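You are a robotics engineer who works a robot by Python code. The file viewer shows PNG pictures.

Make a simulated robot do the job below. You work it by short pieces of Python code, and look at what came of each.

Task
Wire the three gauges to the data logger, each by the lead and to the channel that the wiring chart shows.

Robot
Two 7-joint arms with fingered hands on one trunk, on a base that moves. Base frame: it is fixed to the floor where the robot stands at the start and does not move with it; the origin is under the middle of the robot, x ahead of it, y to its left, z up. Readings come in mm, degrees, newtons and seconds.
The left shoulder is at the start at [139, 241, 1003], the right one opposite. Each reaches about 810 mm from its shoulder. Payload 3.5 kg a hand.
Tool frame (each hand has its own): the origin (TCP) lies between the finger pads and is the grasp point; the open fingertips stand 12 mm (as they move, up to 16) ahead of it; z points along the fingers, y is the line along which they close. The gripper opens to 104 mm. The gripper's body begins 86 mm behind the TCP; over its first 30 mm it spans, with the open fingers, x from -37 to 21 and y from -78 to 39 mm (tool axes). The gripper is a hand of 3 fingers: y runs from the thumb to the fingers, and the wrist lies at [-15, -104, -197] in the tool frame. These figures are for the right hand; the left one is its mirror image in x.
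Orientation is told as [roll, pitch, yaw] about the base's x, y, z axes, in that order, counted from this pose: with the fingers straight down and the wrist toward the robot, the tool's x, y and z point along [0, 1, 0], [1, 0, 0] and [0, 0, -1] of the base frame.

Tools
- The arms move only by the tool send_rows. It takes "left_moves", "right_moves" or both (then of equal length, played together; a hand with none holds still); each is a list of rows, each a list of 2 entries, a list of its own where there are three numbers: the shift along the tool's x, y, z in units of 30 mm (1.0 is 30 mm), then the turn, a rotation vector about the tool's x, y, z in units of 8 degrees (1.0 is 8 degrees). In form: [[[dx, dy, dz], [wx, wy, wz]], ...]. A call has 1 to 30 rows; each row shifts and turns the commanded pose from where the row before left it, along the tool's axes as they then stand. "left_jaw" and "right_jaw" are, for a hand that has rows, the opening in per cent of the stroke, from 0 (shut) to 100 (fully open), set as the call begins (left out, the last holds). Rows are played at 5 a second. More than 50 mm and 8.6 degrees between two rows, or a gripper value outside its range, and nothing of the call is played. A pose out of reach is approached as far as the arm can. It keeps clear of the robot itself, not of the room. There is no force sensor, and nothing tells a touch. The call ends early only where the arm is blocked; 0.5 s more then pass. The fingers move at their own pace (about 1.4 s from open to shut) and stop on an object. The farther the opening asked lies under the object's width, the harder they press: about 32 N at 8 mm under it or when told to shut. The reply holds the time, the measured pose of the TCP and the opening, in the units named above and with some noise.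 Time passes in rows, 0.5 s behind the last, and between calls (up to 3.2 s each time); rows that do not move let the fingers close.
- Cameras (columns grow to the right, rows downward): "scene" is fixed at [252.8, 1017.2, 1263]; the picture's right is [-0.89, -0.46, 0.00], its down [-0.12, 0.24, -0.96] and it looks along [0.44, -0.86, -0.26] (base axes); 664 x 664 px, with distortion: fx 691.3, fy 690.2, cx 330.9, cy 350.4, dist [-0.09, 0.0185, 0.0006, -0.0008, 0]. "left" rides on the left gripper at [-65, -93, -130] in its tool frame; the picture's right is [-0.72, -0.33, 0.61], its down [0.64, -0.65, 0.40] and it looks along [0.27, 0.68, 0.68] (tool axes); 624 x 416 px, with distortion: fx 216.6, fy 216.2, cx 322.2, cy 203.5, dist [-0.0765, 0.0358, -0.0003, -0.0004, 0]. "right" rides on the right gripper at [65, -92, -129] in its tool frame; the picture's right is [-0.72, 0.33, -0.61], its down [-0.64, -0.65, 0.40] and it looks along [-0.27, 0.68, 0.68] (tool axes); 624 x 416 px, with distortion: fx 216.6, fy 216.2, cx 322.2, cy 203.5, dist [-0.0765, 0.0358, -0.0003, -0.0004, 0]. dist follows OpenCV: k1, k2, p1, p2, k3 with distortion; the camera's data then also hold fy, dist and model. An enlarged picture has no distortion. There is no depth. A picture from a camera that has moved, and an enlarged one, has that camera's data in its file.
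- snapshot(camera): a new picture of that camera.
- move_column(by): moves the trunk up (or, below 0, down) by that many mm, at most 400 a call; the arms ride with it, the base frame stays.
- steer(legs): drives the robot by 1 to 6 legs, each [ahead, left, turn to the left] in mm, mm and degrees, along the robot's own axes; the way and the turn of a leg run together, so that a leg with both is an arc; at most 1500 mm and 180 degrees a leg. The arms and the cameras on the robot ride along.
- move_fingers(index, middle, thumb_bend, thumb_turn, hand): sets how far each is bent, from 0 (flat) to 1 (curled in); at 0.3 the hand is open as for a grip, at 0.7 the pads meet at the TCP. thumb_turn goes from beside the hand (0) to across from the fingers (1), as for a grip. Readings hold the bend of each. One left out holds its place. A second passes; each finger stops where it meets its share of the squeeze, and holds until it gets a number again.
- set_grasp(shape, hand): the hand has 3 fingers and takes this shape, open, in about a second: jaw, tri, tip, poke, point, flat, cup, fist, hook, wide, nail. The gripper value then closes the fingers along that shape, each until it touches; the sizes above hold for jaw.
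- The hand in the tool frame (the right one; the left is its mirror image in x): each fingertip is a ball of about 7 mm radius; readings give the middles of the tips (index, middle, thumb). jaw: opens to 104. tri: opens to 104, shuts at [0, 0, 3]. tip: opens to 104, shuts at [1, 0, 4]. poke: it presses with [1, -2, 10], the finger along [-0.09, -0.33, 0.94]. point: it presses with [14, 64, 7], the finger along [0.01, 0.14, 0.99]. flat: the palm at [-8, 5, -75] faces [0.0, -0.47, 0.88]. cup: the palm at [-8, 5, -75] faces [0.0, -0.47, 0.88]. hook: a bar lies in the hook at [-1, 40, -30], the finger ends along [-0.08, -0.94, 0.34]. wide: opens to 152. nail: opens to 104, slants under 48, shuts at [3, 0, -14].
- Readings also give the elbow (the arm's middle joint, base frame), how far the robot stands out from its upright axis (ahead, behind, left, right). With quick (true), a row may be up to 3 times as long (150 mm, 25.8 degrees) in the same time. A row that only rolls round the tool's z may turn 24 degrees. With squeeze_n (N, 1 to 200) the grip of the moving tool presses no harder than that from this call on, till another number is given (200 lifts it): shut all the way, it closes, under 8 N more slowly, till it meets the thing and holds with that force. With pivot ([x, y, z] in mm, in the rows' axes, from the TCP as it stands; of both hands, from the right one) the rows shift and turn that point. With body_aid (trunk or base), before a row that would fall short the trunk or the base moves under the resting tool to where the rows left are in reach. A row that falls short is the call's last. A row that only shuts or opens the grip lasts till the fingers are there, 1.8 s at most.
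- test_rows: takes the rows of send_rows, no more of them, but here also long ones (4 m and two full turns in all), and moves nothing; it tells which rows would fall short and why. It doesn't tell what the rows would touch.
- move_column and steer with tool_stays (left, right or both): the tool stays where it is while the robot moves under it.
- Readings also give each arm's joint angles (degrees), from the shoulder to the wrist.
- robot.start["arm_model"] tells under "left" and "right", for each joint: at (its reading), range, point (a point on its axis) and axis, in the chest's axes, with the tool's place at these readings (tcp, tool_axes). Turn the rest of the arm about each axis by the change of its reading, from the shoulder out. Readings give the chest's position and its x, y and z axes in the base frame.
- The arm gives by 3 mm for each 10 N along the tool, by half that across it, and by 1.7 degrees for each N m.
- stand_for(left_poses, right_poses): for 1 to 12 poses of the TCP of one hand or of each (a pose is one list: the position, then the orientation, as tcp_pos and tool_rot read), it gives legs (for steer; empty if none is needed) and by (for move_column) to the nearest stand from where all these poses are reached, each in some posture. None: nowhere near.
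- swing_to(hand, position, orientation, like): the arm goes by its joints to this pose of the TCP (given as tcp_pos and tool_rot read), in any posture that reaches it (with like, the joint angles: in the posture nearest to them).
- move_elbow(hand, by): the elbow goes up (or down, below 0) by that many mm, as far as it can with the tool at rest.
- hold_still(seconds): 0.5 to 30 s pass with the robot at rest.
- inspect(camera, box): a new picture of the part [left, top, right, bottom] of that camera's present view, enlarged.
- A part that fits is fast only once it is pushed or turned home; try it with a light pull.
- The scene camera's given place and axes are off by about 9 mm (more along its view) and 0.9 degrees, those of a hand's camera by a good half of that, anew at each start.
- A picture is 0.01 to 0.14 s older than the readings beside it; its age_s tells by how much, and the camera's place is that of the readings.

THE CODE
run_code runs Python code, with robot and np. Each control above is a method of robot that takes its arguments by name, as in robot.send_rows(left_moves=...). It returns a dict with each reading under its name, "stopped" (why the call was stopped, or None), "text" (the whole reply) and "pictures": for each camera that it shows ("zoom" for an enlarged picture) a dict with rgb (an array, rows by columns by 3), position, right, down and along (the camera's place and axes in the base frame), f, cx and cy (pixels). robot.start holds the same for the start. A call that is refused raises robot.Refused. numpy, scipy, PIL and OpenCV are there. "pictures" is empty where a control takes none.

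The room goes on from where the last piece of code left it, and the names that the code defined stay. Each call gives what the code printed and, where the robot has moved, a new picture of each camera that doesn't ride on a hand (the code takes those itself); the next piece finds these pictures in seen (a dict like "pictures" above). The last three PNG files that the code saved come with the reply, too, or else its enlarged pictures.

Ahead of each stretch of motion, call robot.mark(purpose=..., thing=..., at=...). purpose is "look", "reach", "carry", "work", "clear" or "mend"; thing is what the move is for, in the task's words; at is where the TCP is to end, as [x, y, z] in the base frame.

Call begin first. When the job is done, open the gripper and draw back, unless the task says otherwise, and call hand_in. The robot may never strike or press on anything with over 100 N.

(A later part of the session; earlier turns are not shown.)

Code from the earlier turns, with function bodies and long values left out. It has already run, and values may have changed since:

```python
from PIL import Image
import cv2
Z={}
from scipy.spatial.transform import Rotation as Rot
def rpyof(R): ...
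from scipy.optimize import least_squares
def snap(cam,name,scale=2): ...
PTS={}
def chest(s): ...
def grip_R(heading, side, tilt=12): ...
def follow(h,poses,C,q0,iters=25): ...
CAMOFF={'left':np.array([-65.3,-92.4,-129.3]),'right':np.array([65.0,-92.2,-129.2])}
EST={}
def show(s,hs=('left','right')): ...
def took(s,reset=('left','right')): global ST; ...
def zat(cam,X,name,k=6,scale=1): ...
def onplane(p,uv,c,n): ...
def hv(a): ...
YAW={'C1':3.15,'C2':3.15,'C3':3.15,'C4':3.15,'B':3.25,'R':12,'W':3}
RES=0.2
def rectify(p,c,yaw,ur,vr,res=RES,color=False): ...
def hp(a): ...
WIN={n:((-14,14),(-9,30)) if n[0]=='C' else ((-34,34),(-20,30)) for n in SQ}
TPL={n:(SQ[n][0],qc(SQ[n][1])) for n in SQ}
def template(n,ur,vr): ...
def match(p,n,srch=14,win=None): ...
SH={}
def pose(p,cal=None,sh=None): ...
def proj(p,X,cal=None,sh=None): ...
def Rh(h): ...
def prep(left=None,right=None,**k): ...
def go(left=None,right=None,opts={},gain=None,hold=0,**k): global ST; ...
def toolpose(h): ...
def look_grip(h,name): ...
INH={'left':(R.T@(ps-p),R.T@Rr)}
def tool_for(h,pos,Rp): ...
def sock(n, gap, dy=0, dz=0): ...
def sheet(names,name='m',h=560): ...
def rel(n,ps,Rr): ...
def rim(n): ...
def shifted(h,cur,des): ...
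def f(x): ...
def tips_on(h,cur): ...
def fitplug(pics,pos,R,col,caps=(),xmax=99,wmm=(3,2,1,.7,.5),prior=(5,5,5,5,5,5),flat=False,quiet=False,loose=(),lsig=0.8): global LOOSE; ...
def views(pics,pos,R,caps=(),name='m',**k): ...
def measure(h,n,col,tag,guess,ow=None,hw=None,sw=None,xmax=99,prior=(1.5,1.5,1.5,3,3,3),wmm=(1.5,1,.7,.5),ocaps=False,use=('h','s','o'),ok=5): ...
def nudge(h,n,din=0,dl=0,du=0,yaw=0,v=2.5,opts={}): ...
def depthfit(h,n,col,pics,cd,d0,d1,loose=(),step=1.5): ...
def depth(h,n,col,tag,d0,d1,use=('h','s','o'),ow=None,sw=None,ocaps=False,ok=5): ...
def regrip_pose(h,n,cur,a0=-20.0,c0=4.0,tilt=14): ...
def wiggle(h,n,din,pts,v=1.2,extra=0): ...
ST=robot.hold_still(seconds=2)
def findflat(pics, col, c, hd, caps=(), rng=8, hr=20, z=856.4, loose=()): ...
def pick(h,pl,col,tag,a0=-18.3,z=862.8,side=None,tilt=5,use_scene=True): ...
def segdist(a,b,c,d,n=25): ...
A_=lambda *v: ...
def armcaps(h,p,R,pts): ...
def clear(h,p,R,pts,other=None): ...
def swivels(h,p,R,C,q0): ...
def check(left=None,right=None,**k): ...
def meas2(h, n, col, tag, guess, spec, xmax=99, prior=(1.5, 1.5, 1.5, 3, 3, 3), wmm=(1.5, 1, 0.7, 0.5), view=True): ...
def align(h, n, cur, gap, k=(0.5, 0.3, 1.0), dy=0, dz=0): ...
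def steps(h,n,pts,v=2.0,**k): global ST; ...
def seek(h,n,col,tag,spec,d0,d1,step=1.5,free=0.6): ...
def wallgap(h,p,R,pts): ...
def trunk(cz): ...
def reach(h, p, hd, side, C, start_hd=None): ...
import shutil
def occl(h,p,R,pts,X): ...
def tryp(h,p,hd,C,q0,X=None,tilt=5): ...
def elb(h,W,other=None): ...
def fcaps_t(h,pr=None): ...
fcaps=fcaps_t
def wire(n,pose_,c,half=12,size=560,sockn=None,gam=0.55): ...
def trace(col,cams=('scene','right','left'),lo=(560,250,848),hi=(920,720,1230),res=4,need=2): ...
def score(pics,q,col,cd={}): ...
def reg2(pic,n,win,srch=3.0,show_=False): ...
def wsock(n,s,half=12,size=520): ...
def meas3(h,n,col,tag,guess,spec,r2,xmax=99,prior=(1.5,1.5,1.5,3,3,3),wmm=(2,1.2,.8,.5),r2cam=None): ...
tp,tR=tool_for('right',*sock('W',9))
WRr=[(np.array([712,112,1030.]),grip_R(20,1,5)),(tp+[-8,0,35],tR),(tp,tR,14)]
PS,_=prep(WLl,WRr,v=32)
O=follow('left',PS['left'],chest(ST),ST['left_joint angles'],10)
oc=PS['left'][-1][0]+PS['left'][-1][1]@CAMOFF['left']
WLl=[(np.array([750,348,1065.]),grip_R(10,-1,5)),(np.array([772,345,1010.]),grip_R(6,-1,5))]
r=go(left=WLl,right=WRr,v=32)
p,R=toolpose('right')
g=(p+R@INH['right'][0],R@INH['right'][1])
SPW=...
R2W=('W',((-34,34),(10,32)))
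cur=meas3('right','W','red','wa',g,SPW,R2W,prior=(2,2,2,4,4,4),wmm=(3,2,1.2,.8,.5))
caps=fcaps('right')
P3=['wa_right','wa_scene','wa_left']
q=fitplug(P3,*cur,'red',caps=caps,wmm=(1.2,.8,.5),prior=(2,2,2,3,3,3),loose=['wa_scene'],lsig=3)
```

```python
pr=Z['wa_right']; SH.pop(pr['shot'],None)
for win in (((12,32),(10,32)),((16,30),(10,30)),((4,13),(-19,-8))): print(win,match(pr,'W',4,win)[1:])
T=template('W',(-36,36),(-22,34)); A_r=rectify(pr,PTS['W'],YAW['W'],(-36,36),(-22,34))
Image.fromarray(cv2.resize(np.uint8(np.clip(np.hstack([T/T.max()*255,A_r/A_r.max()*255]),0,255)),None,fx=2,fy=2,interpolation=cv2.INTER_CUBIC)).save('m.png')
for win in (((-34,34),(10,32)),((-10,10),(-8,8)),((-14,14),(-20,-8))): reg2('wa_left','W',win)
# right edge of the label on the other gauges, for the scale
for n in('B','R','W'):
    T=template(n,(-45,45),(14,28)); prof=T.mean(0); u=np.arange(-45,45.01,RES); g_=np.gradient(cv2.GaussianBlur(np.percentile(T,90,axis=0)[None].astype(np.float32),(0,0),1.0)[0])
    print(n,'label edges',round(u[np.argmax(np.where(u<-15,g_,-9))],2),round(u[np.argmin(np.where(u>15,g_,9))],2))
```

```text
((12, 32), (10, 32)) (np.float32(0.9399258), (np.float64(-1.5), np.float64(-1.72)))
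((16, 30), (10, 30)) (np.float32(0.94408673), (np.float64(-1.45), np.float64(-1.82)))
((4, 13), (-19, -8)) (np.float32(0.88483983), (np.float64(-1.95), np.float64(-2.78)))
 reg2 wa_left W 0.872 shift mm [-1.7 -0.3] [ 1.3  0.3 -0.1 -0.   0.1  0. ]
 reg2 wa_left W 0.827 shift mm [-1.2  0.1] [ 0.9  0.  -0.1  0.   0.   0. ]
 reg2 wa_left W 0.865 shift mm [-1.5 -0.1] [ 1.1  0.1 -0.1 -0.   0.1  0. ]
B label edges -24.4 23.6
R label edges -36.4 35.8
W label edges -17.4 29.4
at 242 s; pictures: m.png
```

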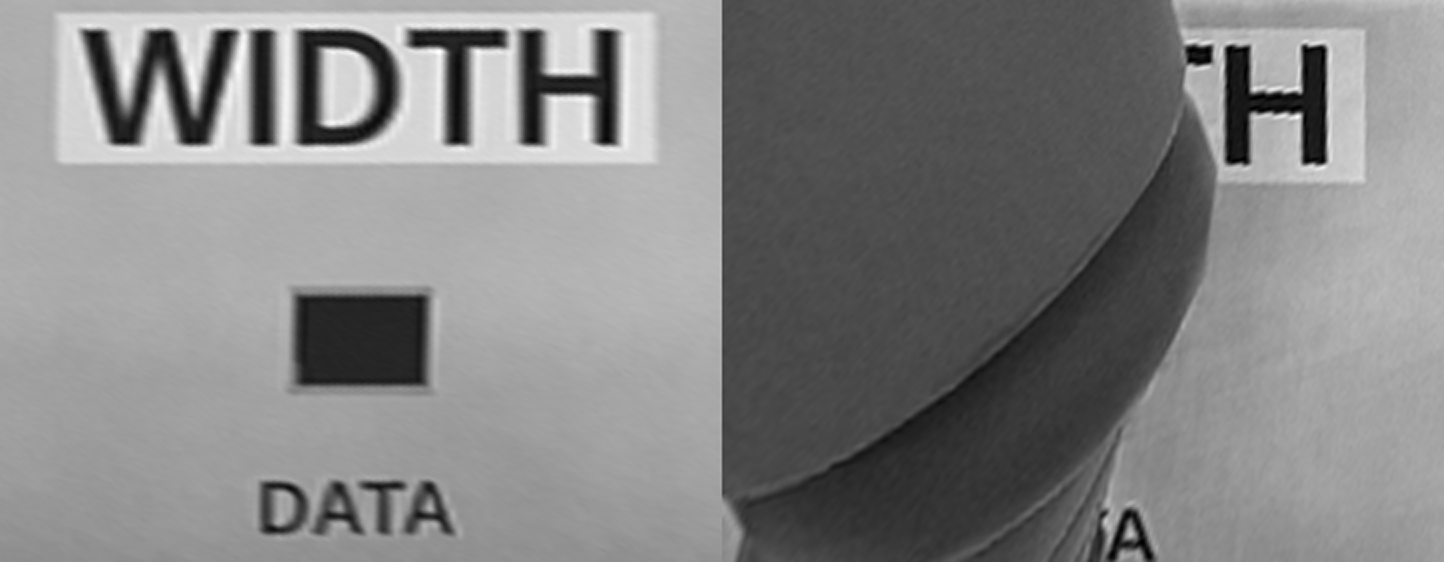

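```python
for n in('W','R','B','C1','C2','C3','C4'):
    pic,uv=TPL[n]; f_=hv(YAW[n]); c=onplane(Z[pic],uv,PTS[n],f_)
    PTS[n+'l']=PTS[n]+0.22*f_; YAW[n+'l']=YAW[n]; TPL[n+'l']=(pic,proj(Z[pic],c+0.22*f_)[0]); WIN[n+'l']=WIN[n]
def register3(pic,items,srch=5,thr=0.8,sig=2.5,quiet=False):
    p=Z[pic]; ob=[]; k=p['shot']; SH.pop(k,None)
    for n,win in items:
        uv,sc,d=match(p,n,srch,win)
        if not quiet: print(' reg',pic,n,win,round(float(sc),2),None if d is None else [float(x) for x in d])
        if sc>thr:
            ur,vr=win; c=PTS[n]+np.mean(ur)*hv(YAW[n]-90)+[0,0,np.mean(vr)]
            ob.append((c,proj(p,c+d[0]*hv(YAW[n]-90)+[0,0,d[1]])[0]))
    if not ob: return False
    o,A=pose(p); kk=p['f']/((ob[0][0]-o)@A[:,2])
    f=lambda x:np.r_[((proj(p,[o[0] for o in ob],None,{k:x})-np.array([o[1] for o in ob]))/(0.1*kk)).ravel(),x/[sig,sig,sig,.15,.15,.15]]
    s=least_squares(f,np.zeros(6)); SH[k]=s.x
    if not quiet: print(' shot',np.round(s.x,2).tolist(),'world',np.round(A@s.x[:3],2),'res',np.round(s.fun[:-6]*0.1,2))
    return True
register3('wa_right',[('Wl',((14,32),(10,32))),('Wl',((4,13),(-19,-8)))])
register3('wa_scene',[('Wl',((-32,-12),(10,32))),('Wl',((-14,10),(-20,-9)))],sig=0.3)
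for nm,win in(('Wl',((-34,34),(10,32))),('Wl',((-14,14),(-20,-8))),('W',((-10,10),(-8,8)))):
    reg2('wa_left',nm,win)
    q=fitplug(P3,*cur,'red',caps=caps,wmm=(2,1.2,.8,.5),prior=(2,2,2,3,3,3)); rel('W',*q)
views(P3,*q,caps,half=32,extra=[rim('W')])
for lo in P3:
    q2=fitplug(P3,*q,'red',caps=caps,wmm=(1.2,.8,.5),prior=(2,2,2,3,3,3),loose=[lo],lsig=3); rel('W',*q2)
```

```text
reg wa_right Wl ((14, 32), (10, 32)) 0.96 [-2.14, -1.76]
 reg wa_right Wl ((4, 13), (-19, -8)) 0.76 [-2.56, -2.86]
 shot [0.87, 1.45, -0.77, -0.02, 0.01, -0.0] world [ 1.4 -1.1  0.5] res [0. 0.]
 reg wa_scene Wl ((-32, -12), (10, 32)) 0.98 [0.27, -0.04]
 reg wa_scene Wl ((-14, 10), (-20, -9)) 0.92 [0.26, -0.09]
 shot [-0.0, 0.01, 0.0, -0.0, -0.01, -0.01] world [ 0. -0. -0.] res [-0.  0.  0. -0.]
 reg2 wa_left Wl 0.887 shift mm [-1.4 -0.3] [ 1.1  0.2 -0.  -0.   0.1  0. ]
plug [727.4, 122.79, 881.65] roll,pitch,head [0.13, -3.22, 3.25] n [34, 27, 88] med 0.047 sd [0.05, 0.09, 0.08, 0.55, 0.27, 0.32] loose []
tip rel. socket (in,left,up) [-5.2, 1.18, 0.37] roll,pitch(down+),yaw [0.13, -3.22, -0.89]
 reg2 wa_left Wl 0.884 shift mm [-1.2 -0. ] [ 0.9  0.1 -0.1 -0.   0.   0. ]
plug [727.4, 122.62, 881.89] roll,pitch,head [0.13, -3.68, 3.06] n [34, 26, 88] med 0.062 sd [0.05, 0.09, 0.08, 0.59, 0.3, 0.35] loose []
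tip rel. socket (in,left,up) [-5.22, 0.97, 0.72] roll,pitch(down+),yaw [0.13, -3.68, -1.07]
 reg2 wa_left W 0.827 shift mm [-1.2  0.1] [ 0.9  0.  -0.1  0.   0.   0. ]
plug [727.34, 122.6, 881.91] roll,pitch,head [0.17, -3.7, 3.04] n [34, 27, 88] med 0.06 sd [0.05, 0.09, 0.08, 0.59, 0.29, 0.36] loose []
tip rel. socket (in,left,up) [-5.29, 0.95, 0.74] roll,pitch(down+),yaw [0.17, -3.7, -1.09]
plug [727.44, 122.1, 881.54] roll,pitch,head [0.34, -3.32, 3.03] n [41, 27, 88] med 0.044 sd [0.05, 0.24, 0.18, 0.55, 0.29, 0.32] loose [-1.82, -0.81, 1.63]
tip rel. socket (in,left,up) [-5.21, 0.44, 0.28] roll,pitch(down+),yaw [0.34, -3.32, -1.1]
plug [727.34, 122.55, 881.94] roll,pitch,head [0.18, -3.26, 3.24] n [33, 28, 88] med 0.044 sd [0.05, 0.09, 0.08, 0.55, 0.3, 0.33] loose [-0.73, 1.64, 0.36]
tip rel. socket (in,left,up) [-5.28, 0.95, 0.67] roll,pitch(down+),yaw [0.18, -3.26, -0.89]
plug [727.27, 122.77, 881.68] roll,pitch,head [0.05, -3.25, 3.23] n [36, 26, 88] med 0.04 sd [0.1, 0.11, 0.1, 0.57, 0.3, 0.33] loose [0.23, -1.13, -0.48]
tip rel. socket (in,left,up) [-5.34, 1.17, 0.41] roll,pitch(down+),yaw [0.05, -3.25, -0.91]
at 242 s; pictures: m.png
```

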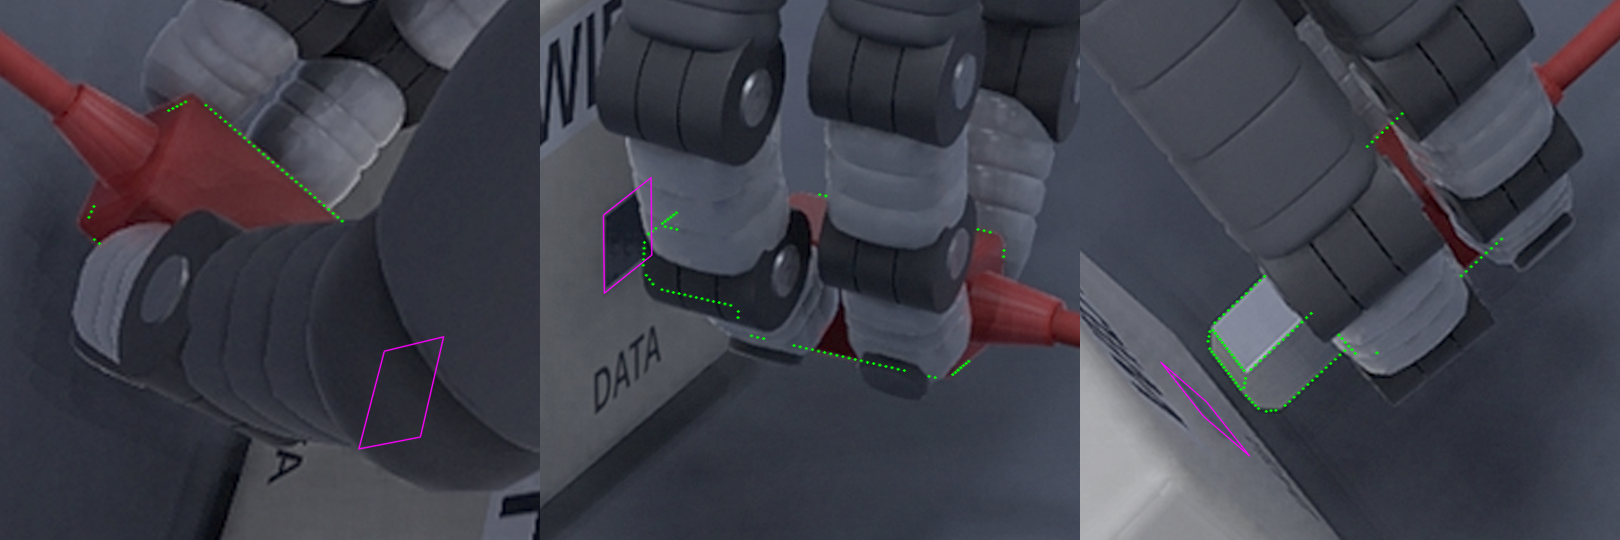

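```python
IW=[('Wl',((14,32),(10,32))),('Wl',((5,13),(-19,-8)))]
register3('wa_right',IW,thr=0.7)
reg2('wa_left','Wl',((-34,34),(-20,32)))
q=fitplug(P3,*q,'red',caps=caps,wmm=(2,1.2,.8,.5),prior=(2,2,2,3,3,3)); rel('W',*q); tips_on('right',q)
views(P3,*q,caps,half=32,extra=[rim('W')])
for lo in P3:
    q2=fitplug(P3,*q,'red',caps=caps,wmm=(1.2,.8,.5),prior=(2,2,2,3,3,3),loose=[lo],lsig=3); rel('W',*q2)
```

```text
reg wa_right Wl ((14, 32), (10, 32)) 0.96 [-2.14, -1.76]
 reg wa_right Wl ((5, 13), (-19, -8)) 0.91 [-2.64, -2.88]
 shot [1.26, 2.54, 1.97, -0.05, 0.04, -0.02] world [ 3.2  0.3 -1.3] res [-0. -0.  0.  0.]
 reg2 wa_left Wl 0.755 shift mm [-1.5 -0.3] [ 1.1  0.3 -0.1 -0.   0.1  0. ]
plug [727.45, 122.57, 881.45] roll,pitch,head [0.37, -2.98, 3.18] n [39, 26, 88] med 0.043 sd [0.04, 0.08, 0.07, 0.54, 0.25, 0.29] loose []
tip rel. socket (in,left,up) [-5.17, 0.94, 0.12] roll,pitch(down+),yaw [0.37, -2.98, -0.96]
tips in plug frame [[-27.0, 12.9, 3.0], [-9.5, 13.4, 3.4], [-21.0, -14.8, 3.0]]
in hand [-20.7  -0.9   6.9] [178.5  -1.1 179.4]
plug [727.43, 122.66, 881.51] roll,pitch,head [0.33, -3.01, 3.13] n [39, 26, 88] med 0.04 sd [0.05, 0.21, 0.16, 0.55, 0.27, 0.31] loose [-0.04, -0.19, 0.05]
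tip rel. socket (in,left,up) [-5.18, 1.02, 0.19] roll,pitch(down+),yaw [0.33, -3.01, -1.0]
plug [727.46, 122.57, 881.43] roll,pitch,head [0.3, -3.01, 3.1] n [39, 28, 88] med 0.041 sd [0.05, 0.08, 0.07, 0.54, 0.27, 0.3] loose [-0.71, 1.31, 0.65]
tip rel. socket (in,left,up) [-5.16, 0.92, 0.11] roll,pitch(down+),yaw [0.3, -3.01, -1.04]
plug [727.43, 122.52, 881.48] roll,pitch,head [0.2, -3.0, 3.11] n [39, 29, 87] med 0.038 sd [0.08, 0.1, 0.1, 0.57, 0.27, 0.31] loose [0.12, -0.51, -0.51]
tip rel. socket (in,left,up) [-5.19, 0.88, 0.16] roll,pitch(down+),yaw [0.2, -3.0, -1.03]
at 242 s; pictures: m.png
```

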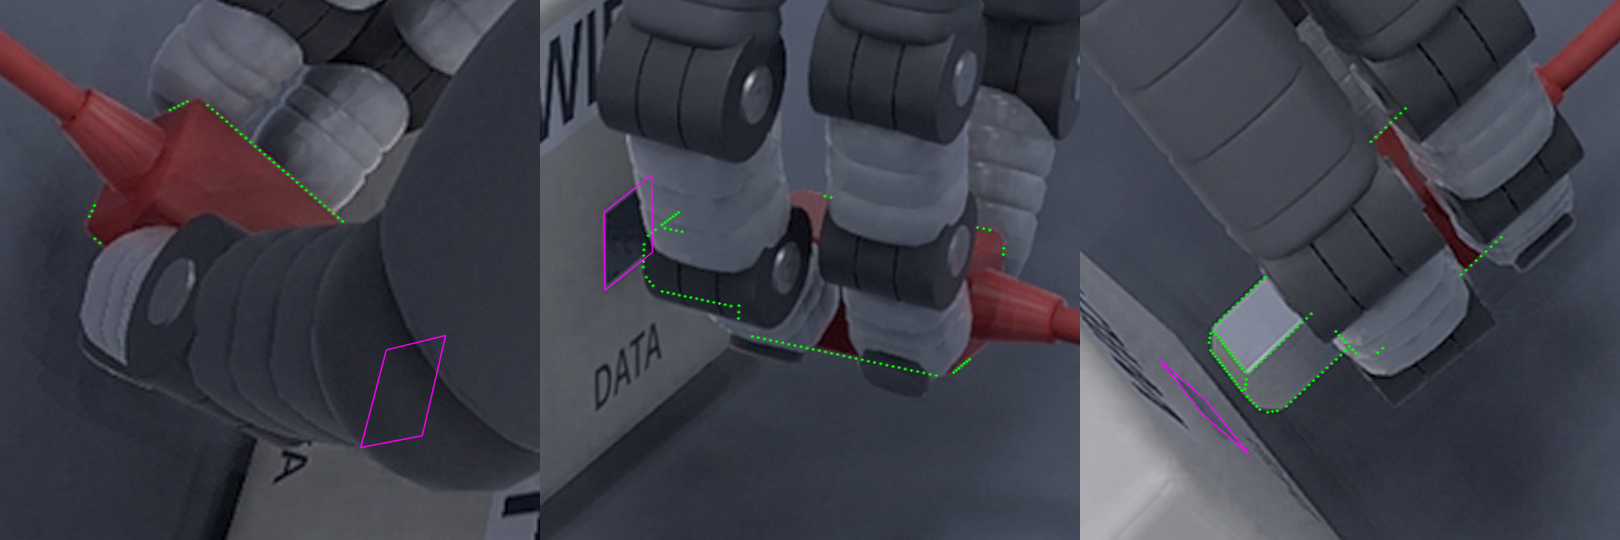

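```python
cur=q
HOFF={'right':np.array([3.0,0.3,-1.2]),'left':np.zeros(3)}; SH0={'right':SH[Z['wa_right']['shot']].copy(),'left':np.zeros(6),'scene':np.zeros(6)}
_tp=toolpose
def toolpose(h):
    p,R=_tp(h); return p+HOFF[h],R
def register4(pic,items,thr=0.8,sig=0.7,srch=5):
    p=Z[pic]; ob=[]; k=p['shot']; x0=SH0[p['cam']]; SH[k]=x0.copy(); log=[]
    for n,win in items:
        uv,sc,d=match(p,n,srch,win); log.append((n,round(float(sc),2),None if d is None else [float(x) for x in d]))
        if sc>thr:
            ur,vr=win; c=PTS[n]+np.mean(ur)*hv(YAW[n]-90)+[0,0,np.mean(vr)]
            ob.append((c,proj(p,c+d[0]*hv(YAW[n]-90)+[0,0,d[1]])[0]))
    if ob:
        o,A=pose(p); kk=p['f']/((ob[0][0]-o)@A[:,2])
        f=lambda x:np.r_[((proj(p,[o[0] for o in ob],None,{k:x})-np.array([o[1] for o in ob]))/(0.1*kk)).ravel(),(x-x0)/[sig,sig,sig,.06,.06,.06]]
        SH[k]=least_squares(f,x0).x
    print(' reg',pic,log,np.round(SH[k][:3],2)); return bool(ob)
def meas4(h,n,col,tag,guess,spec,xmax=99,prior=(1.5,1.5,1.5,3,3,3),wmm=(2,1.2,.8,.5),starts=(0,)):
    caps=fcaps(h) if h else []; pics=[];loose=[]
    for cam,k,off,items in spec:
        nm=tag+'_'+cam; zat(cam,guess[0]+np.array(off),nm,k,0); pics.append(nm)
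        if isinstance(items,tuple):
            if not reg2(nm,*items): loose.append(nm)
        elif not register4(nm,items) and cam!='scene': loose.append(nm)
    best=None
    for s in starts:
        try: q=fitplug(pics,guess[0]+s*hv(YAW[n]),guess[1],col,caps=caps,wmm=wmm,prior=prior,xmax=xmax,loose=loose,quiet=True)
        except Exception as e: continue
        sc=score(pics,q,col,{k:caps for k in pics})
        if best is None or sc>best[0]: best=(sc,q)
    cur=fitplug(pics,*best[1],col,caps=caps,wmm=(1.2,.8,.5),prior=prior,xmax=xmax,loose=loose)
    rel(n,*cur)
    if h: tips_on(h,cur)
    views(pics,*cur,caps,half=32,extra=[rim(n)],xmax=xmax); return cur
SPW=[('right',2.6,(8,-12,8),IW),('scene',6,(10,0,5),[('Wl',((-32,-20),(10,32))),('Wl',((-14,6),(-20,-9)))]),('left',6,(10,0,5),('Wl',((-34,34),(10,32))))]
robot.mark(purpose='work',thing='red plug into the WIDTH gauge',at=[724,122,886])
des,wp=align('right','W',cur,1.2,k=(0.5,0.4,1.0),dy=-0.1)
print(np.round(wp[0]-EST['right'][0],2),rpyof(wp[1]))
r=go(right=[wp],v=2.5,w=1.5)
cur=meas4('right','W','red','wb',des,SPW)
```

```text
[ 4.2 -1.3  0.6] [-2.8 -1.8 93.6]
right meas-cmd [ 0.5  0.6 -0.2] [-0.1 -0.1 -0. ]
t 243.2 stopped None base [300.4, 227.9, -2.4] chest [342.7, 227.2, 1215.9] out [509.0, 240.0, 523.0, 498.0]
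right [711.3, 121.2, 887.2] [-2.9, -1.9, 93.6] w 12.2 q [91.3, 43.3, -108.3, 106.6, 106.7, -37.4, -48.0] elb [583.9, -209.0, 1176.8] tips [[6.3, 13.5, 3.9], [-10.1, 13.0, 4.6], [-0.2, -14.7, 3.2]]
["right joints allow a turn about the tool's z of: [10.0, -160.0]"]
 reg wb_right [('Wl', 0.78, [2.3, 0.85]), ('Wl', 0.71, [2.47, 1.61])] [1.3 2.5 2. ]
 reg wb_scene [('Wl', 0.99, [0.2, -0.06]), ('Wl', 0.96, [0.19, -0.09])] [-0.  0.  0.]
 reg2 wb_left Wl 0.863 shift mm [-1.4 -0.3] [ 1.1  0.3 -0.  -0.   0.1  0. ]
plug [731.58, 120.77, 881.46] roll,pitch,head [0.31, -1.32, 4.96] n [41, 34, 63] med 0.07 sd [0.07, 0.33, 0.23, 0.71, 0.36, 0.39] loose [1.43, -0.15, 0.09]
tip rel. socket (in,left,up) [-1.16, -0.74, -0.25] roll,pitch(down+),yaw [0.31, -1.32, 0.82]
tips in plug frame [[-22.9, 15.3, 1.3], [-6.5, 14.4, 1.1], [-17.1, -13.0, 1.5]]
in hand [-17.   -1.3   5.5] [178.5  -1.6 178.6]
at 243 s; pictures: scene, m.png
```

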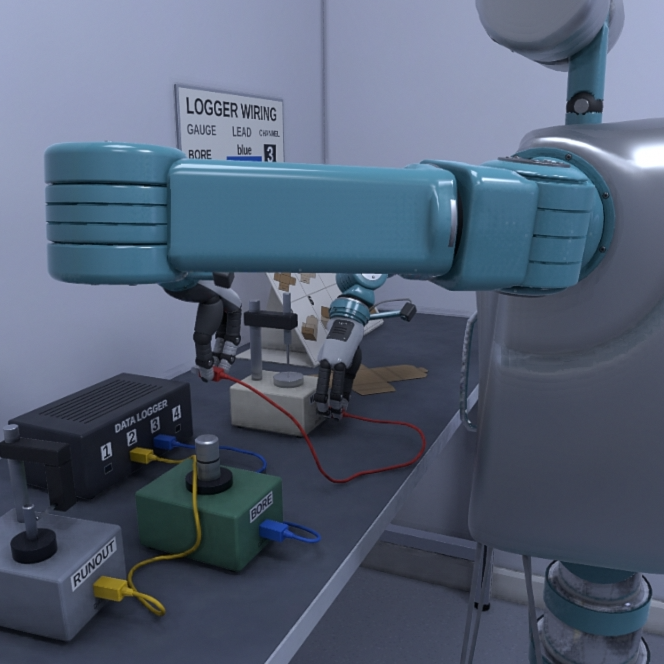

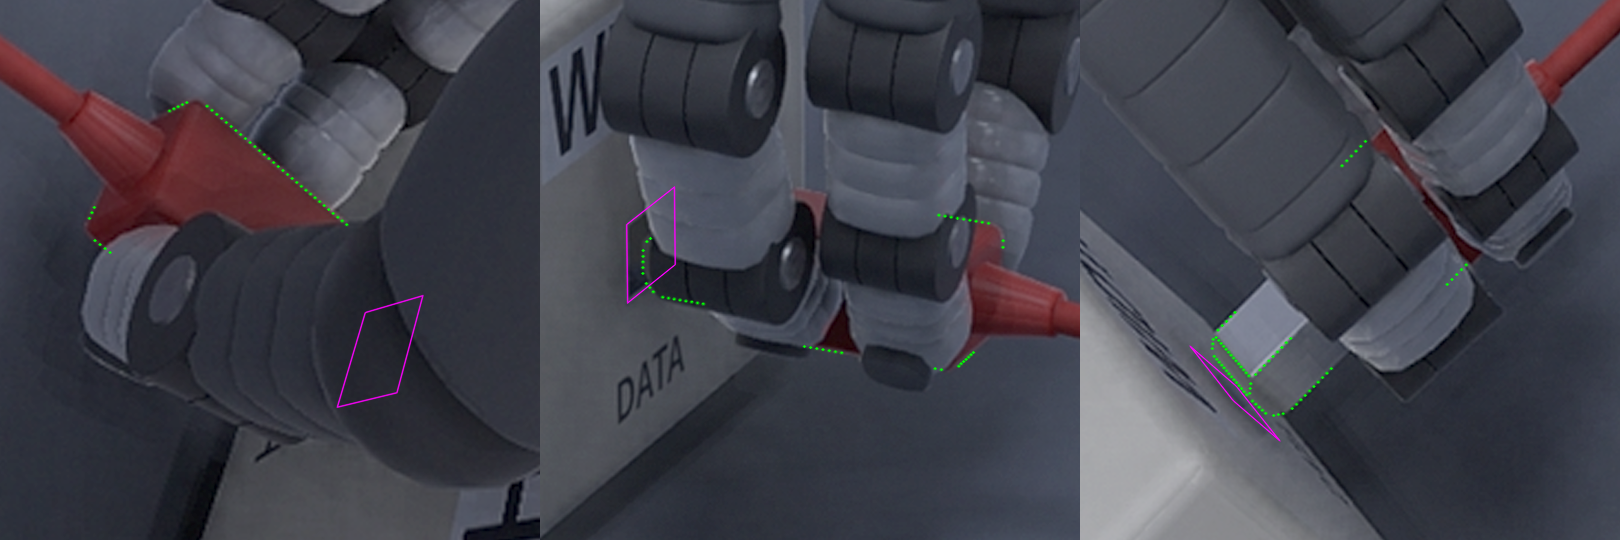

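```python
for n in('wa_right','wb_right'):
    p=Z[n]; print(n,p['position'],p['shot'],np.round(p['along'],4),np.round(p['right'],4))
pr=Z['wb_right']; SH.pop(pr['shot'],None)
for win in (((19,32),(10,32)),((22,32),(10,32)),((8,13),(-19,-8))): print(win,match(pr,'Wl',4,win)[1:])
A1=rectify(Z['wa_right'],PTS['Wl'],YAW['W'],(-6,44),(-34,38)); A2=rectify(pr,PTS['Wl'],YAW['W'],(-6,44),(-34,38)); T=template('Wl',(-6,44),(-34,38))
Image.fromarray(cv2.resize(np.uint8(np.clip(np.hstack([a/np.percentile(a,99)*255 for a in(T,A1,A2)]),0,255)),None,fx=2,fy=2,interpolation=cv2.INTER_CUBIC)).save('m.png')
```

```text
wa_right [ 635.6   22.4 1008.3] ('right', 242.3) [ 0.3  0.7 -0.6] [0.7 0.3 0.7]
wb_right [ 646.6   19.1 1010. ] ('right', 243.2) [ 0.3  0.7 -0.6] [0.7 0.3 0.7]
((19, 32), (10, 32)) (np.float32(0.96585745), (np.float64(-0.0), np.float64(-1.03)))
((22, 32), (10, 32)) (np.float32(0.97768426), (np.float64(-0.03), np.float64(-1.03)))
((8, 13), (-19, -8)) (np.float32(0.8991186), (np.float64(-0.21), np.float64(-1.87)))
at 243 s; pictures: m.png
```

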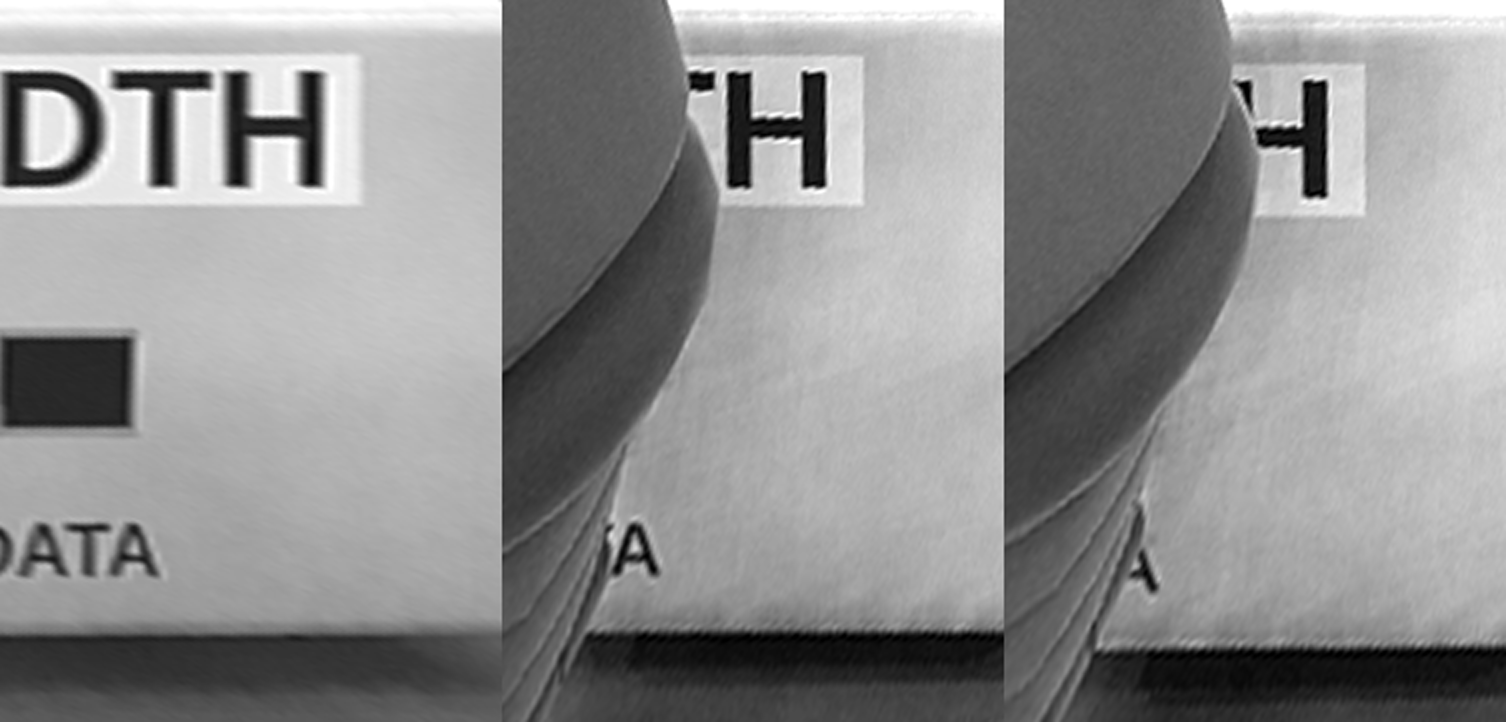

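```python
SH0['right']=np.zeros(6)
IW=[('Wl',((21,32),(10,32))),('Wl',((8,13),(-19,-8)))]
register4('wb_right',IW,sig=2.0); print(pose(Z['wb_right'])[1]@SH[Z['wb_right']['shot']][:3])
P3=['wb_right','wb_scene','wb_left']; HOFF['right']=np.array([2.0,0,-1.0]); caps=fcaps('right')
q=fitplug(P3,*cur,'red',caps=caps,wmm=(1.5,1.2,.8,.5),prior=(2,2,2,3,3,3)); rel('W',*q); tips_on('right',q)
views(P3,*q,caps,half=32,extra=[rim('W')])
for lo in P3:
    q2=fitplug(P3,*q,'red',caps=caps,wmm=(1.2,.8,.5),prior=(2,2,2,3,3,3),loose=[lo],lsig=3); rel('W',*q2)
cur=q
```

```text
reg wb_right [('Wl', 0.98, [-0.02, -1.03]), ('Wl', 0.9, [-0.21, -1.87])] [1.1 0.8 2.1]
[ 1.8  1.5 -0.9]
plug [731.38, 121.81, 882.2] roll,pitch,head [0.02, -2.26, 4.61] n [42, 29, 72] med 0.064 sd [0.05, 0.09, 0.08, 0.66, 0.26, 0.3] loose []
tip rel. socket (in,left,up) [-1.3, 0.22, 0.71] roll,pitch(down+),yaw [0.02, -2.26, 0.47]
tips in plug frame [[-23.9, 13.9, 1.3], [-7.5, 13.1, 0.8], [-18.0, -14.4, 1.2]]
in hand [-17.9   0.    5. ] [178.2  -0.7 178.9]
plug [731.38, 121.66, 882.08] roll,pitch,head [0.24, -2.19, 4.6] n [41, 32, 72] med 0.058 sd [0.06, 0.22, 0.16, 0.66, 0.28, 0.35] loose [0.25, 0.19, 0.1]
tip rel. socket (in,left,up) [-1.3, 0.08, 0.57] roll,pitch(down+),yaw [0.24, -2.19, 0.47]
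plug [731.42, 121.83, 882.21] roll,pitch,head [0.44, -2.04, 4.84] n [41, 33, 70] med 0.055 sd [0.05, 0.11, 0.08, 0.71, 0.5, 0.38] loose [21.13, -41.02, -18.81]
tip rel. socket (in,left,up) [-1.25, 0.3, 0.66] roll,pitch(down+),yaw [0.44, -2.04, 0.71]
plug [731.33, 121.7, 882.33] roll,pitch,head [-0.29, -2.51, 4.44] n [42, 29, 72] med 0.048 sd [0.09, 0.11, 0.11, 0.68, 0.29, 0.32] loose [0.22, -0.7, -0.84]
tip rel. socket (in,left,up) [-1.36, 0.08, 0.89] roll,pitch(down+),yaw [-0.29, -2.51, 0.3]
at 243 s; pictures: m.png
```

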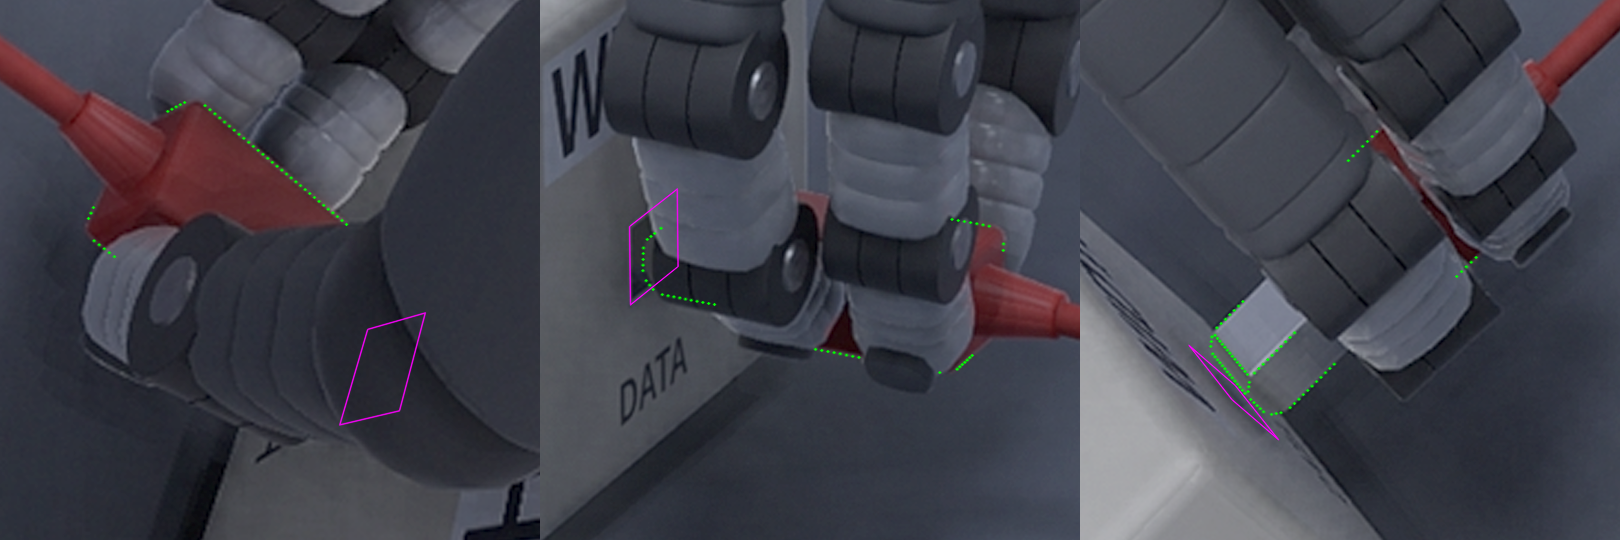

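```python
SH0['right']=np.array([0.9,0.9,1.6,0,0,0])
SPW[0]=('right',2.6,(8,-12,8),[('Wl',((23,33),(10,32)))])
steps('right','W',[(0.5,-0.15,-0.6),(1.7,-0.2,-0.6),(3.0,-0.2,-0.5)])
g2=(cur[0]+2.6*hv(YAW['W'])+[0,-0.1,-0.5],cur[1])
cur=meas4('right','W','red','wc',g2,SPW,xmax=10,starts=(-1.5,0,1))
```

```text
right meas-cmd [-1.2 -1.3 -0.5]
t 244.3 stopped None base [300.4, 227.9, -2.4] chest [342.7, 227.2, 1215.9] out [509.0, 240.0, 523.0, 497.0]
right [712.6, 119.4, 886.4] [-2.9, -2.0, 93.7] w 13.3 q [91.0, 43.1, -108.0, 106.0, 107.1, -37.6, -48.7] elb [584.3, -211.8, 1179.4] tips [[6.3, 13.5, 3.9], [-10.9, 13.0, 4.0], [0.8, -15.0, 2.8]]
["right joints allow a turn about the tool's z of: [10.0, -160.0]"]
 reg wc_right [('Wl', 0.97, [-0.56, -0.5])] [1.1 1.2 1.4]
 reg wc_scene [('Wl', 0.99, [0.24, -0.06]), ('Wl', 0.96, [0.23, -0.1])] [-0.  0.  0.]
 reg2 wc_left Wl 0.871 shift mm [-1.5 -0.3] [ 1.1  0.2 -0.  -0.   0.1  0. ]
plug [732.94, 120.99, 881.4] roll,pitch,head [-1.27, -3.19, 4.4] n [41, 19, 27] med 0.034 sd [0.1, 0.09, 0.08, 0.73, 0.28, 0.3] loose []
tip rel. socket (in,left,up) [0.19, -0.76, 0.12] roll,pitch(down+),yaw [-1.27, -3.19, 0.27]
tips in plug frame [[-23.8, 14.0, 2.1], [-6.6, 13.2, 1.9], [-18.7, -14.6, 1.5]]
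in hand [-17.7  -0.2   5.1] [176.8   0.3 179.2]
at 244 s; pictures: scene, m.png
```

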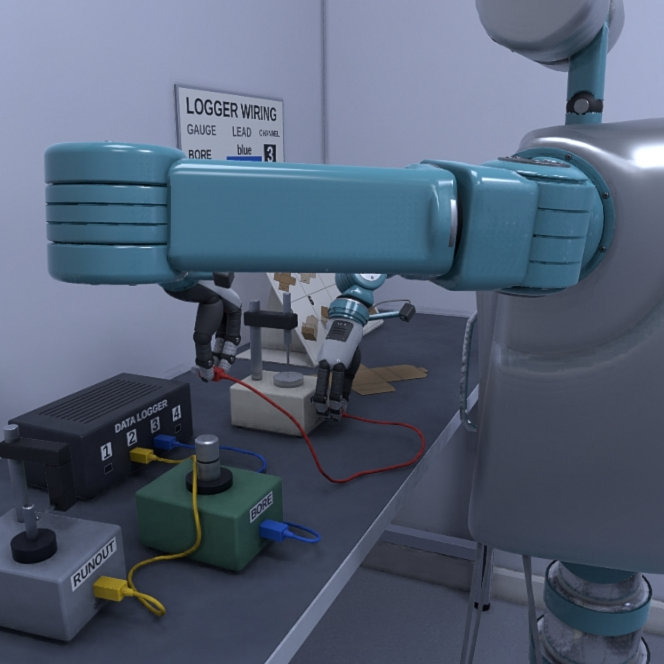

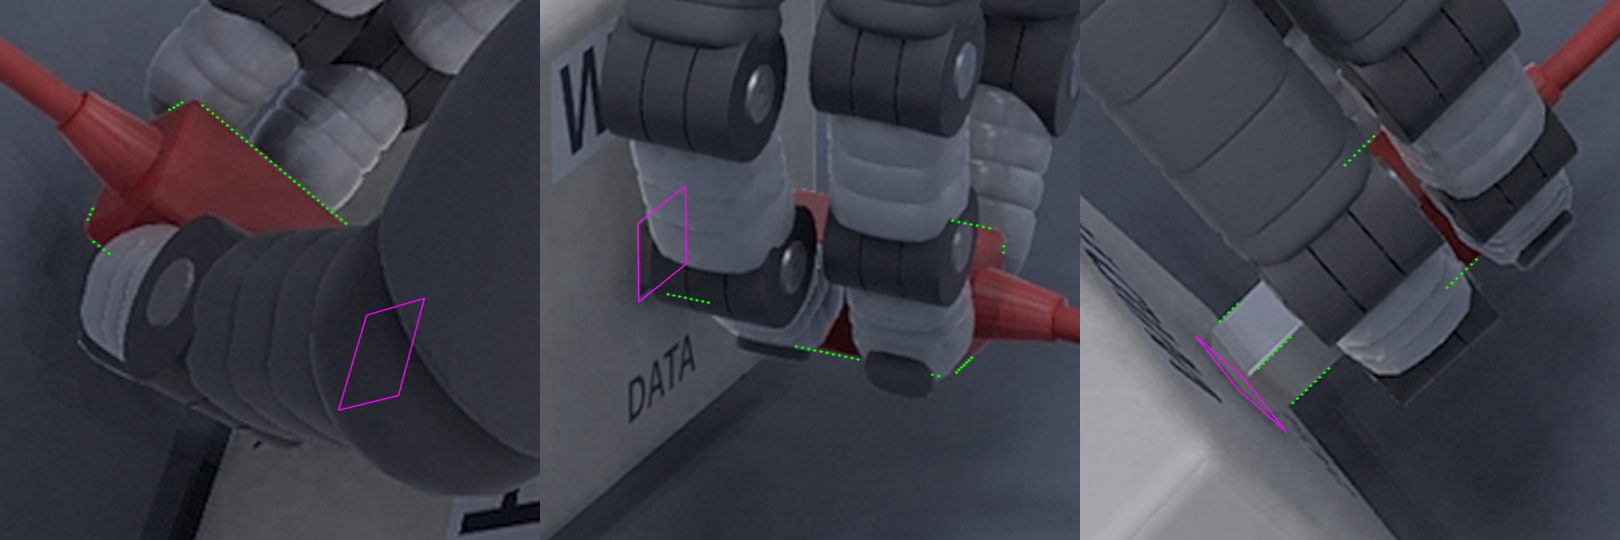

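```python
steps('right','W',[(-0.7,0.7,0),(-0.7,1.4,0),(-0.5,1.9,0),(0.4,1.5,0)])
g2=(cur[0]+1.4*hv(YAW['W'])+[0,0.8,0],cur[1])
cur=meas4('right','W','red','wd',g2,SPW,xmax=10,starts=(-1.5,0,1))
```

```text
right meas-cmd [-0.7 -0.3 -1.5]
t 245.2 stopped None base [300.4, 227.9, -2.4] chest [342.7, 227.2, 1215.9] out [509.0, 240.0, 523.0, 496.0]
right [713.4, 121.9, 885.4] [-2.9, -2.0, 93.7] w 13.3 q [91.0, 42.8, -108.0, 105.9, 106.9, -37.5, -48.3] elb [583.0, -207.7, 1179.6] tips [[6.3, 13.5, 3.9], [-10.9, 13.0, 4.0], [0.8, -15.0, 2.8]]
["right joints allow a turn about the tool's z of: [10.0, -160.0]"]
 reg wd_right [('Wl', 0.97, [-0.8, -0.06])] [0.8 1.5 1.4]
 reg wd_scene [('Wl', 0.98, [0.25, -0.09]), ('Wl', 0.93, [0.25, -0.12])] [-0.  0.  0.]
 reg2 wd_left Wl 0.875 shift mm [-1.4 -0.3] [ 1.1  0.2 -0.  -0.   0.1  0. ]
plug [733.42, 122.94, 881.38] roll,pitch,head [-1.43, -3.16, 4.24] n [41, 17, 24] med 0.027 sd [0.12, 0.09, 0.08, 0.76, 0.29, 0.32] loose []
tip rel. socket (in,left,up) [0.81, 1.12, 0.09] roll,pitch(down+),yaw [-1.43, -3.16, 0.1]
tips in plug frame [[-23.7, 14.2, 1.8], [-6.5, 13.5, 1.5], [-18.5, -14.4, 1.1]]
in hand [-17.6  -0.5   4.7] [176.6   0.2 179.4]
at 245 s; pictures: scene, m.png
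```

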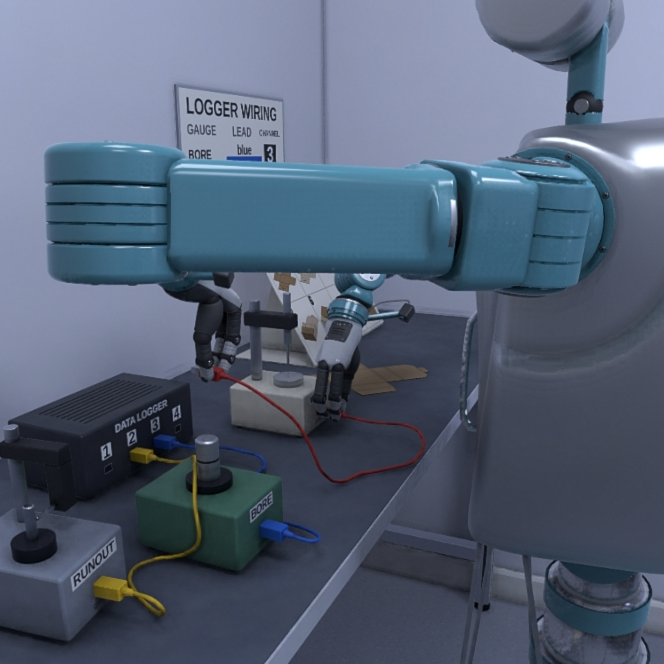

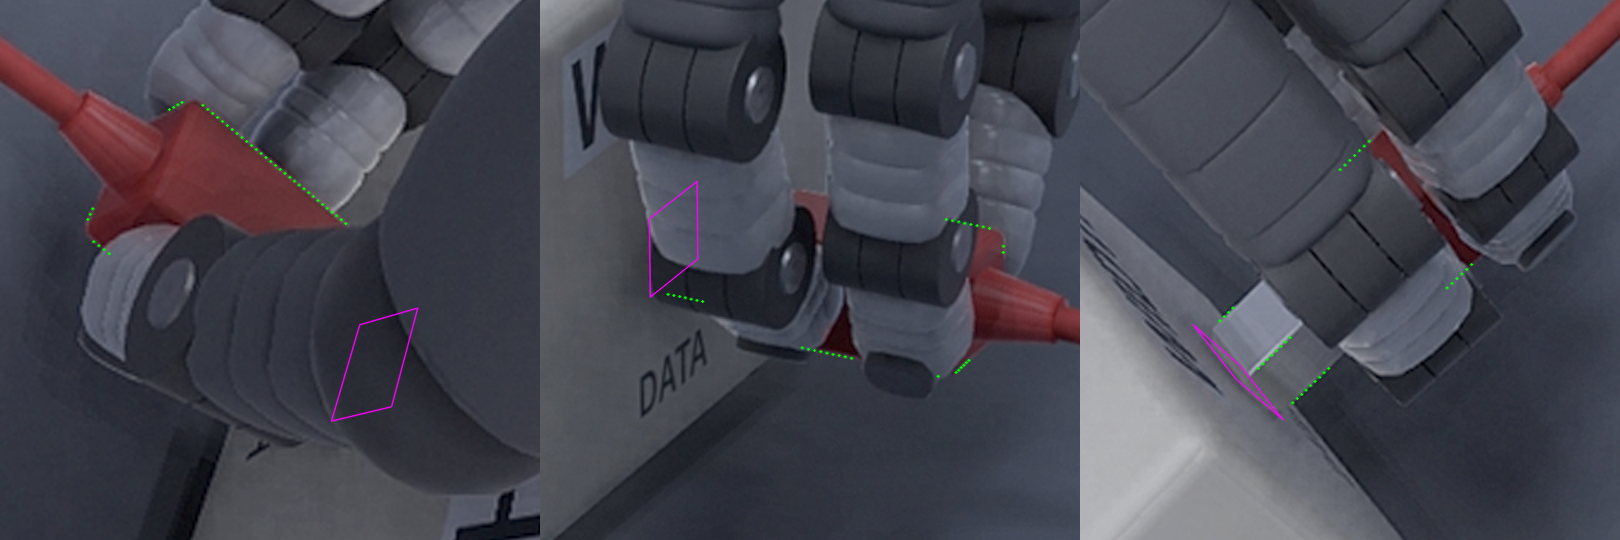

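```python
Image.fromarray(np.hstack([wsock(n,'W',half=13) for n in('wb_left','wc_left','wd_left')])).save('m.png')
P3=['wd_right','wd_scene','wd_left']; caps=fcaps('right')
for xm in(10,99):
  q=fitplug(P3,*cur,'red',caps=caps,wmm=(1.2,.8,.5),prior=(2,2,2,3,3,3),xmax=xm); rel('W',*q)
for lo in P3:
    q2=fitplug(P3,*cur,'red',caps=caps,wmm=(1.2,.8,.5),prior=(2,2,2,3,3,3),loose=[lo],lsig=3,xmax=11.5); rel('W',*q2)
```

```text
plug [733.42, 122.94, 881.38] roll,pitch,head [-1.43, -3.16, 4.24] n [41, 17, 24] med 0.027 sd [0.12, 0.09, 0.08, 0.76, 0.29, 0.32] loose []
tip rel. socket (in,left,up) [0.81, 1.12, 0.09] roll,pitch(down+),yaw [-1.43, -3.16, 0.1]
plug [733.28, 122.89, 881.32] roll,pitch,head [-1.08, -2.97, 4.02] n [42, 26, 68] med 0.05 sd [0.06, 0.09, 0.08, 0.72, 0.28, 0.31] loose []
tip rel. socket (in,left,up) [0.67, 1.03, -0.02] roll,pitch(down+),yaw [-1.08, -2.97, -0.11]
plug [733.33, 122.92, 881.33] roll,pitch,head [-1.15, -3.1, 4.16] n [41, 18, 41] med 0.024 sd [0.07, 0.28, 0.21, 0.74, 0.34, 0.34] loose [0.45, 0.28, -0.24]
tip rel. socket (in,left,up) [0.72, 1.09, 0.03] roll,pitch(down+),yaw [-1.15, -3.1, 0.03]
plug [733.22, 122.66, 881.53] roll,pitch,head [-0.48, -0.96, 5.51] n [42, 28, 36] med 0.076 sd [0.07, 0.1, 0.1, 0.89, 0.36, 0.42] loose [0.49, -0.29, -1.28]
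tip rel. socket (in,left,up) [0.61, 1.15, -0.27] roll,pitch(down+),yaw [-0.48, -0.96, 1.37]
plug [733.4, 123.43, 880.7] roll,pitch,head [-0.94, -1.04, 5.74] n [42, 26, 36] med 0.07 sd [0.16, 0.13, 0.11, 0.88, 0.46, 0.48] loose [-0.23, -0.44, 1.15]
tip rel. socket (in,left,up) [0.84, 1.96, -1.08] roll,pitch(down+),yaw [-0.94, -1.04, 1.61]
at 245 s; pictures: m.png
```

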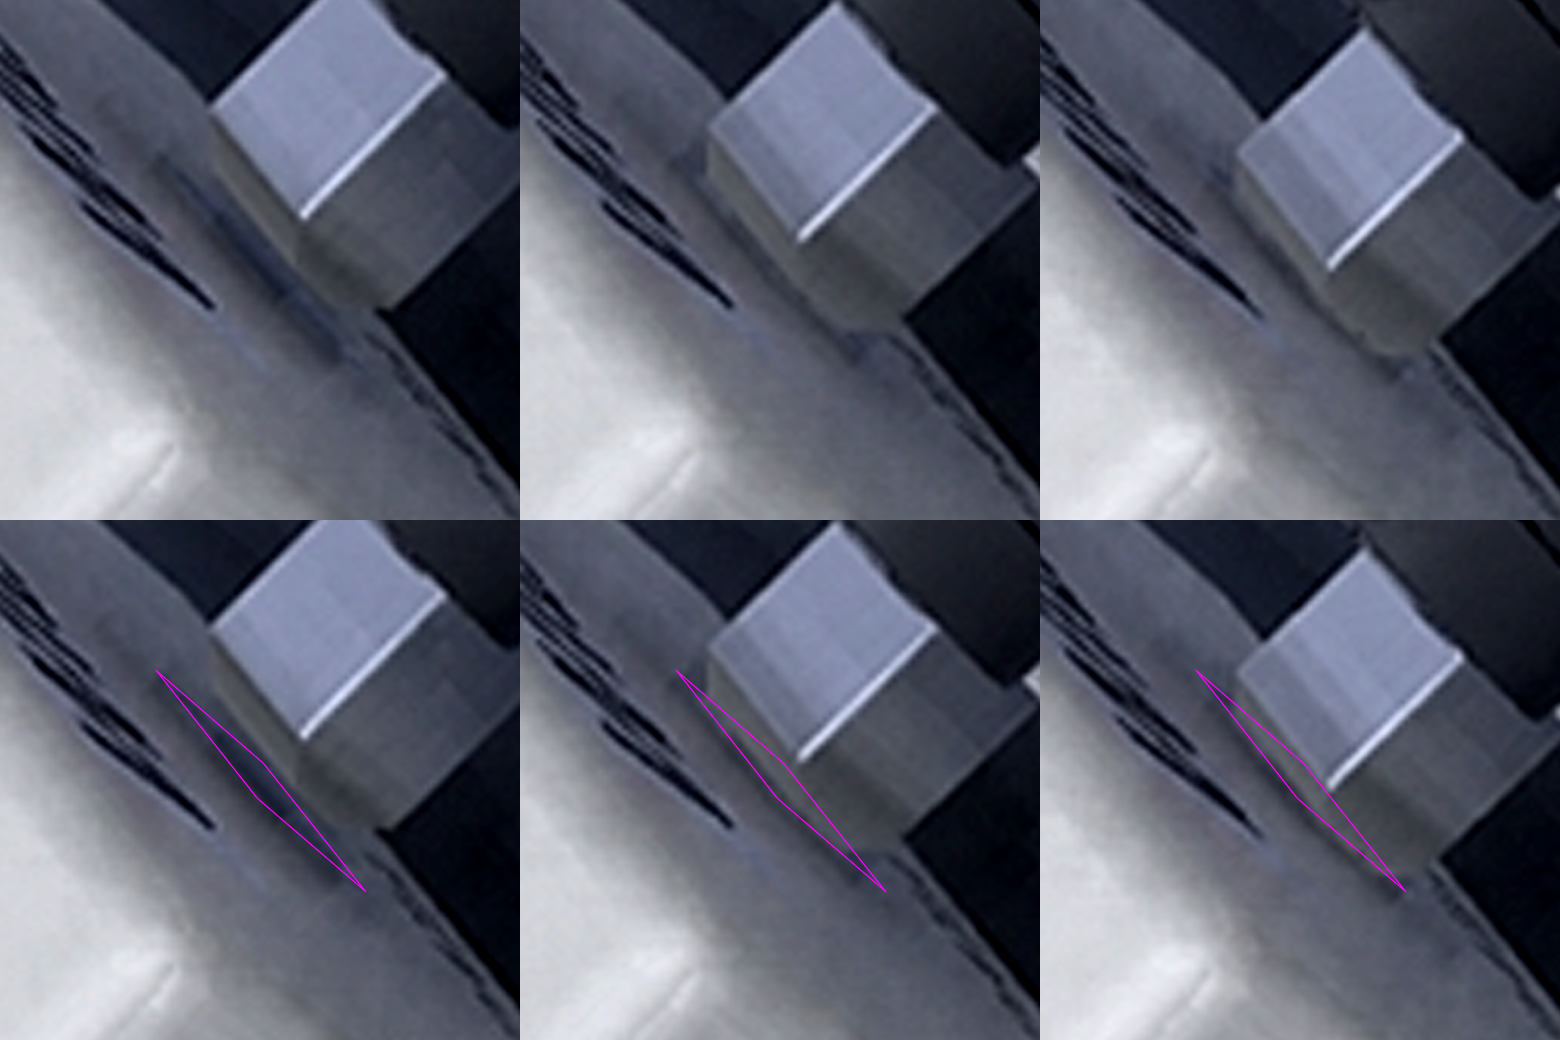

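```python
steps('right','W',[(0.3,-0.5,0),(0.6,-0.9,0),(1.3,-0.9,0.1),(2.0,-0.9,0.2)])
g2=(cur[0]+1.2*hv(YAW['W'])+[0,-0.8,0],cur[1])
cur=meas4('right','W','red','we',g2,SPW,xmax=10,starts=(-1,0,1))
```

```text
right meas-cmd [-1.9  0.2 -0.3]
t 246.3 stopped None base [300.4, 227.9, -2.4] chest [342.5, 227.1, 1215.9] out [509.0, 240.0, 523.0, 496.0]
right [714.3, 121.6, 886.8] [-2.9, -2.0, 93.7] w 13.3 q [91.0, 42.8, -107.7, 105.5, 107.3, -37.9, -48.7] elb [585.4, -211.5, 1179.8] tips [[6.3, 13.5, 3.9], [-11.6, 12.4, 3.0], [0.8, -15.0, 2.8]]
["right joints allow a turn about the tool's z of: [10.0, -160.0]"]
 reg we_right [('Wl', 0.97, [0.15, -0.28])] [1.1 0.8 1.6]
 reg we_scene [('Wl', 0.91, [0.17, -0.08]), ('Wl', 0.95, [0.25, -0.11])] [-0. -0.  0.]
 reg2 we_left Wl 0.871 shift mm [-1.5 -0.3] [ 1.1  0.2 -0.  -0.   0.1  0. ]
plug [734.77, 122.07, 881.66] roll,pitch,head [-1.66, -1.23, 3.58] n [41, 27, 22] med 0.051 sd [0.12, 0.09, 0.08, 0.78, 0.3, 0.33] loose []
tip rel. socket (in,left,up) [2.11, 0.01, -0.07] roll,pitch(down+),yaw [-1.66, -1.23, -0.55]
tips in plug frame [[-23.6, 13.9, 1.5], [-5.7, 12.7, 2.9], [-18.1, -14.6, 1.0]]
in hand [-17.2  -0.5   5.2] [ 176.3   -1.7 -179.9]
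at 246 s; pictures: scene, m.png
```

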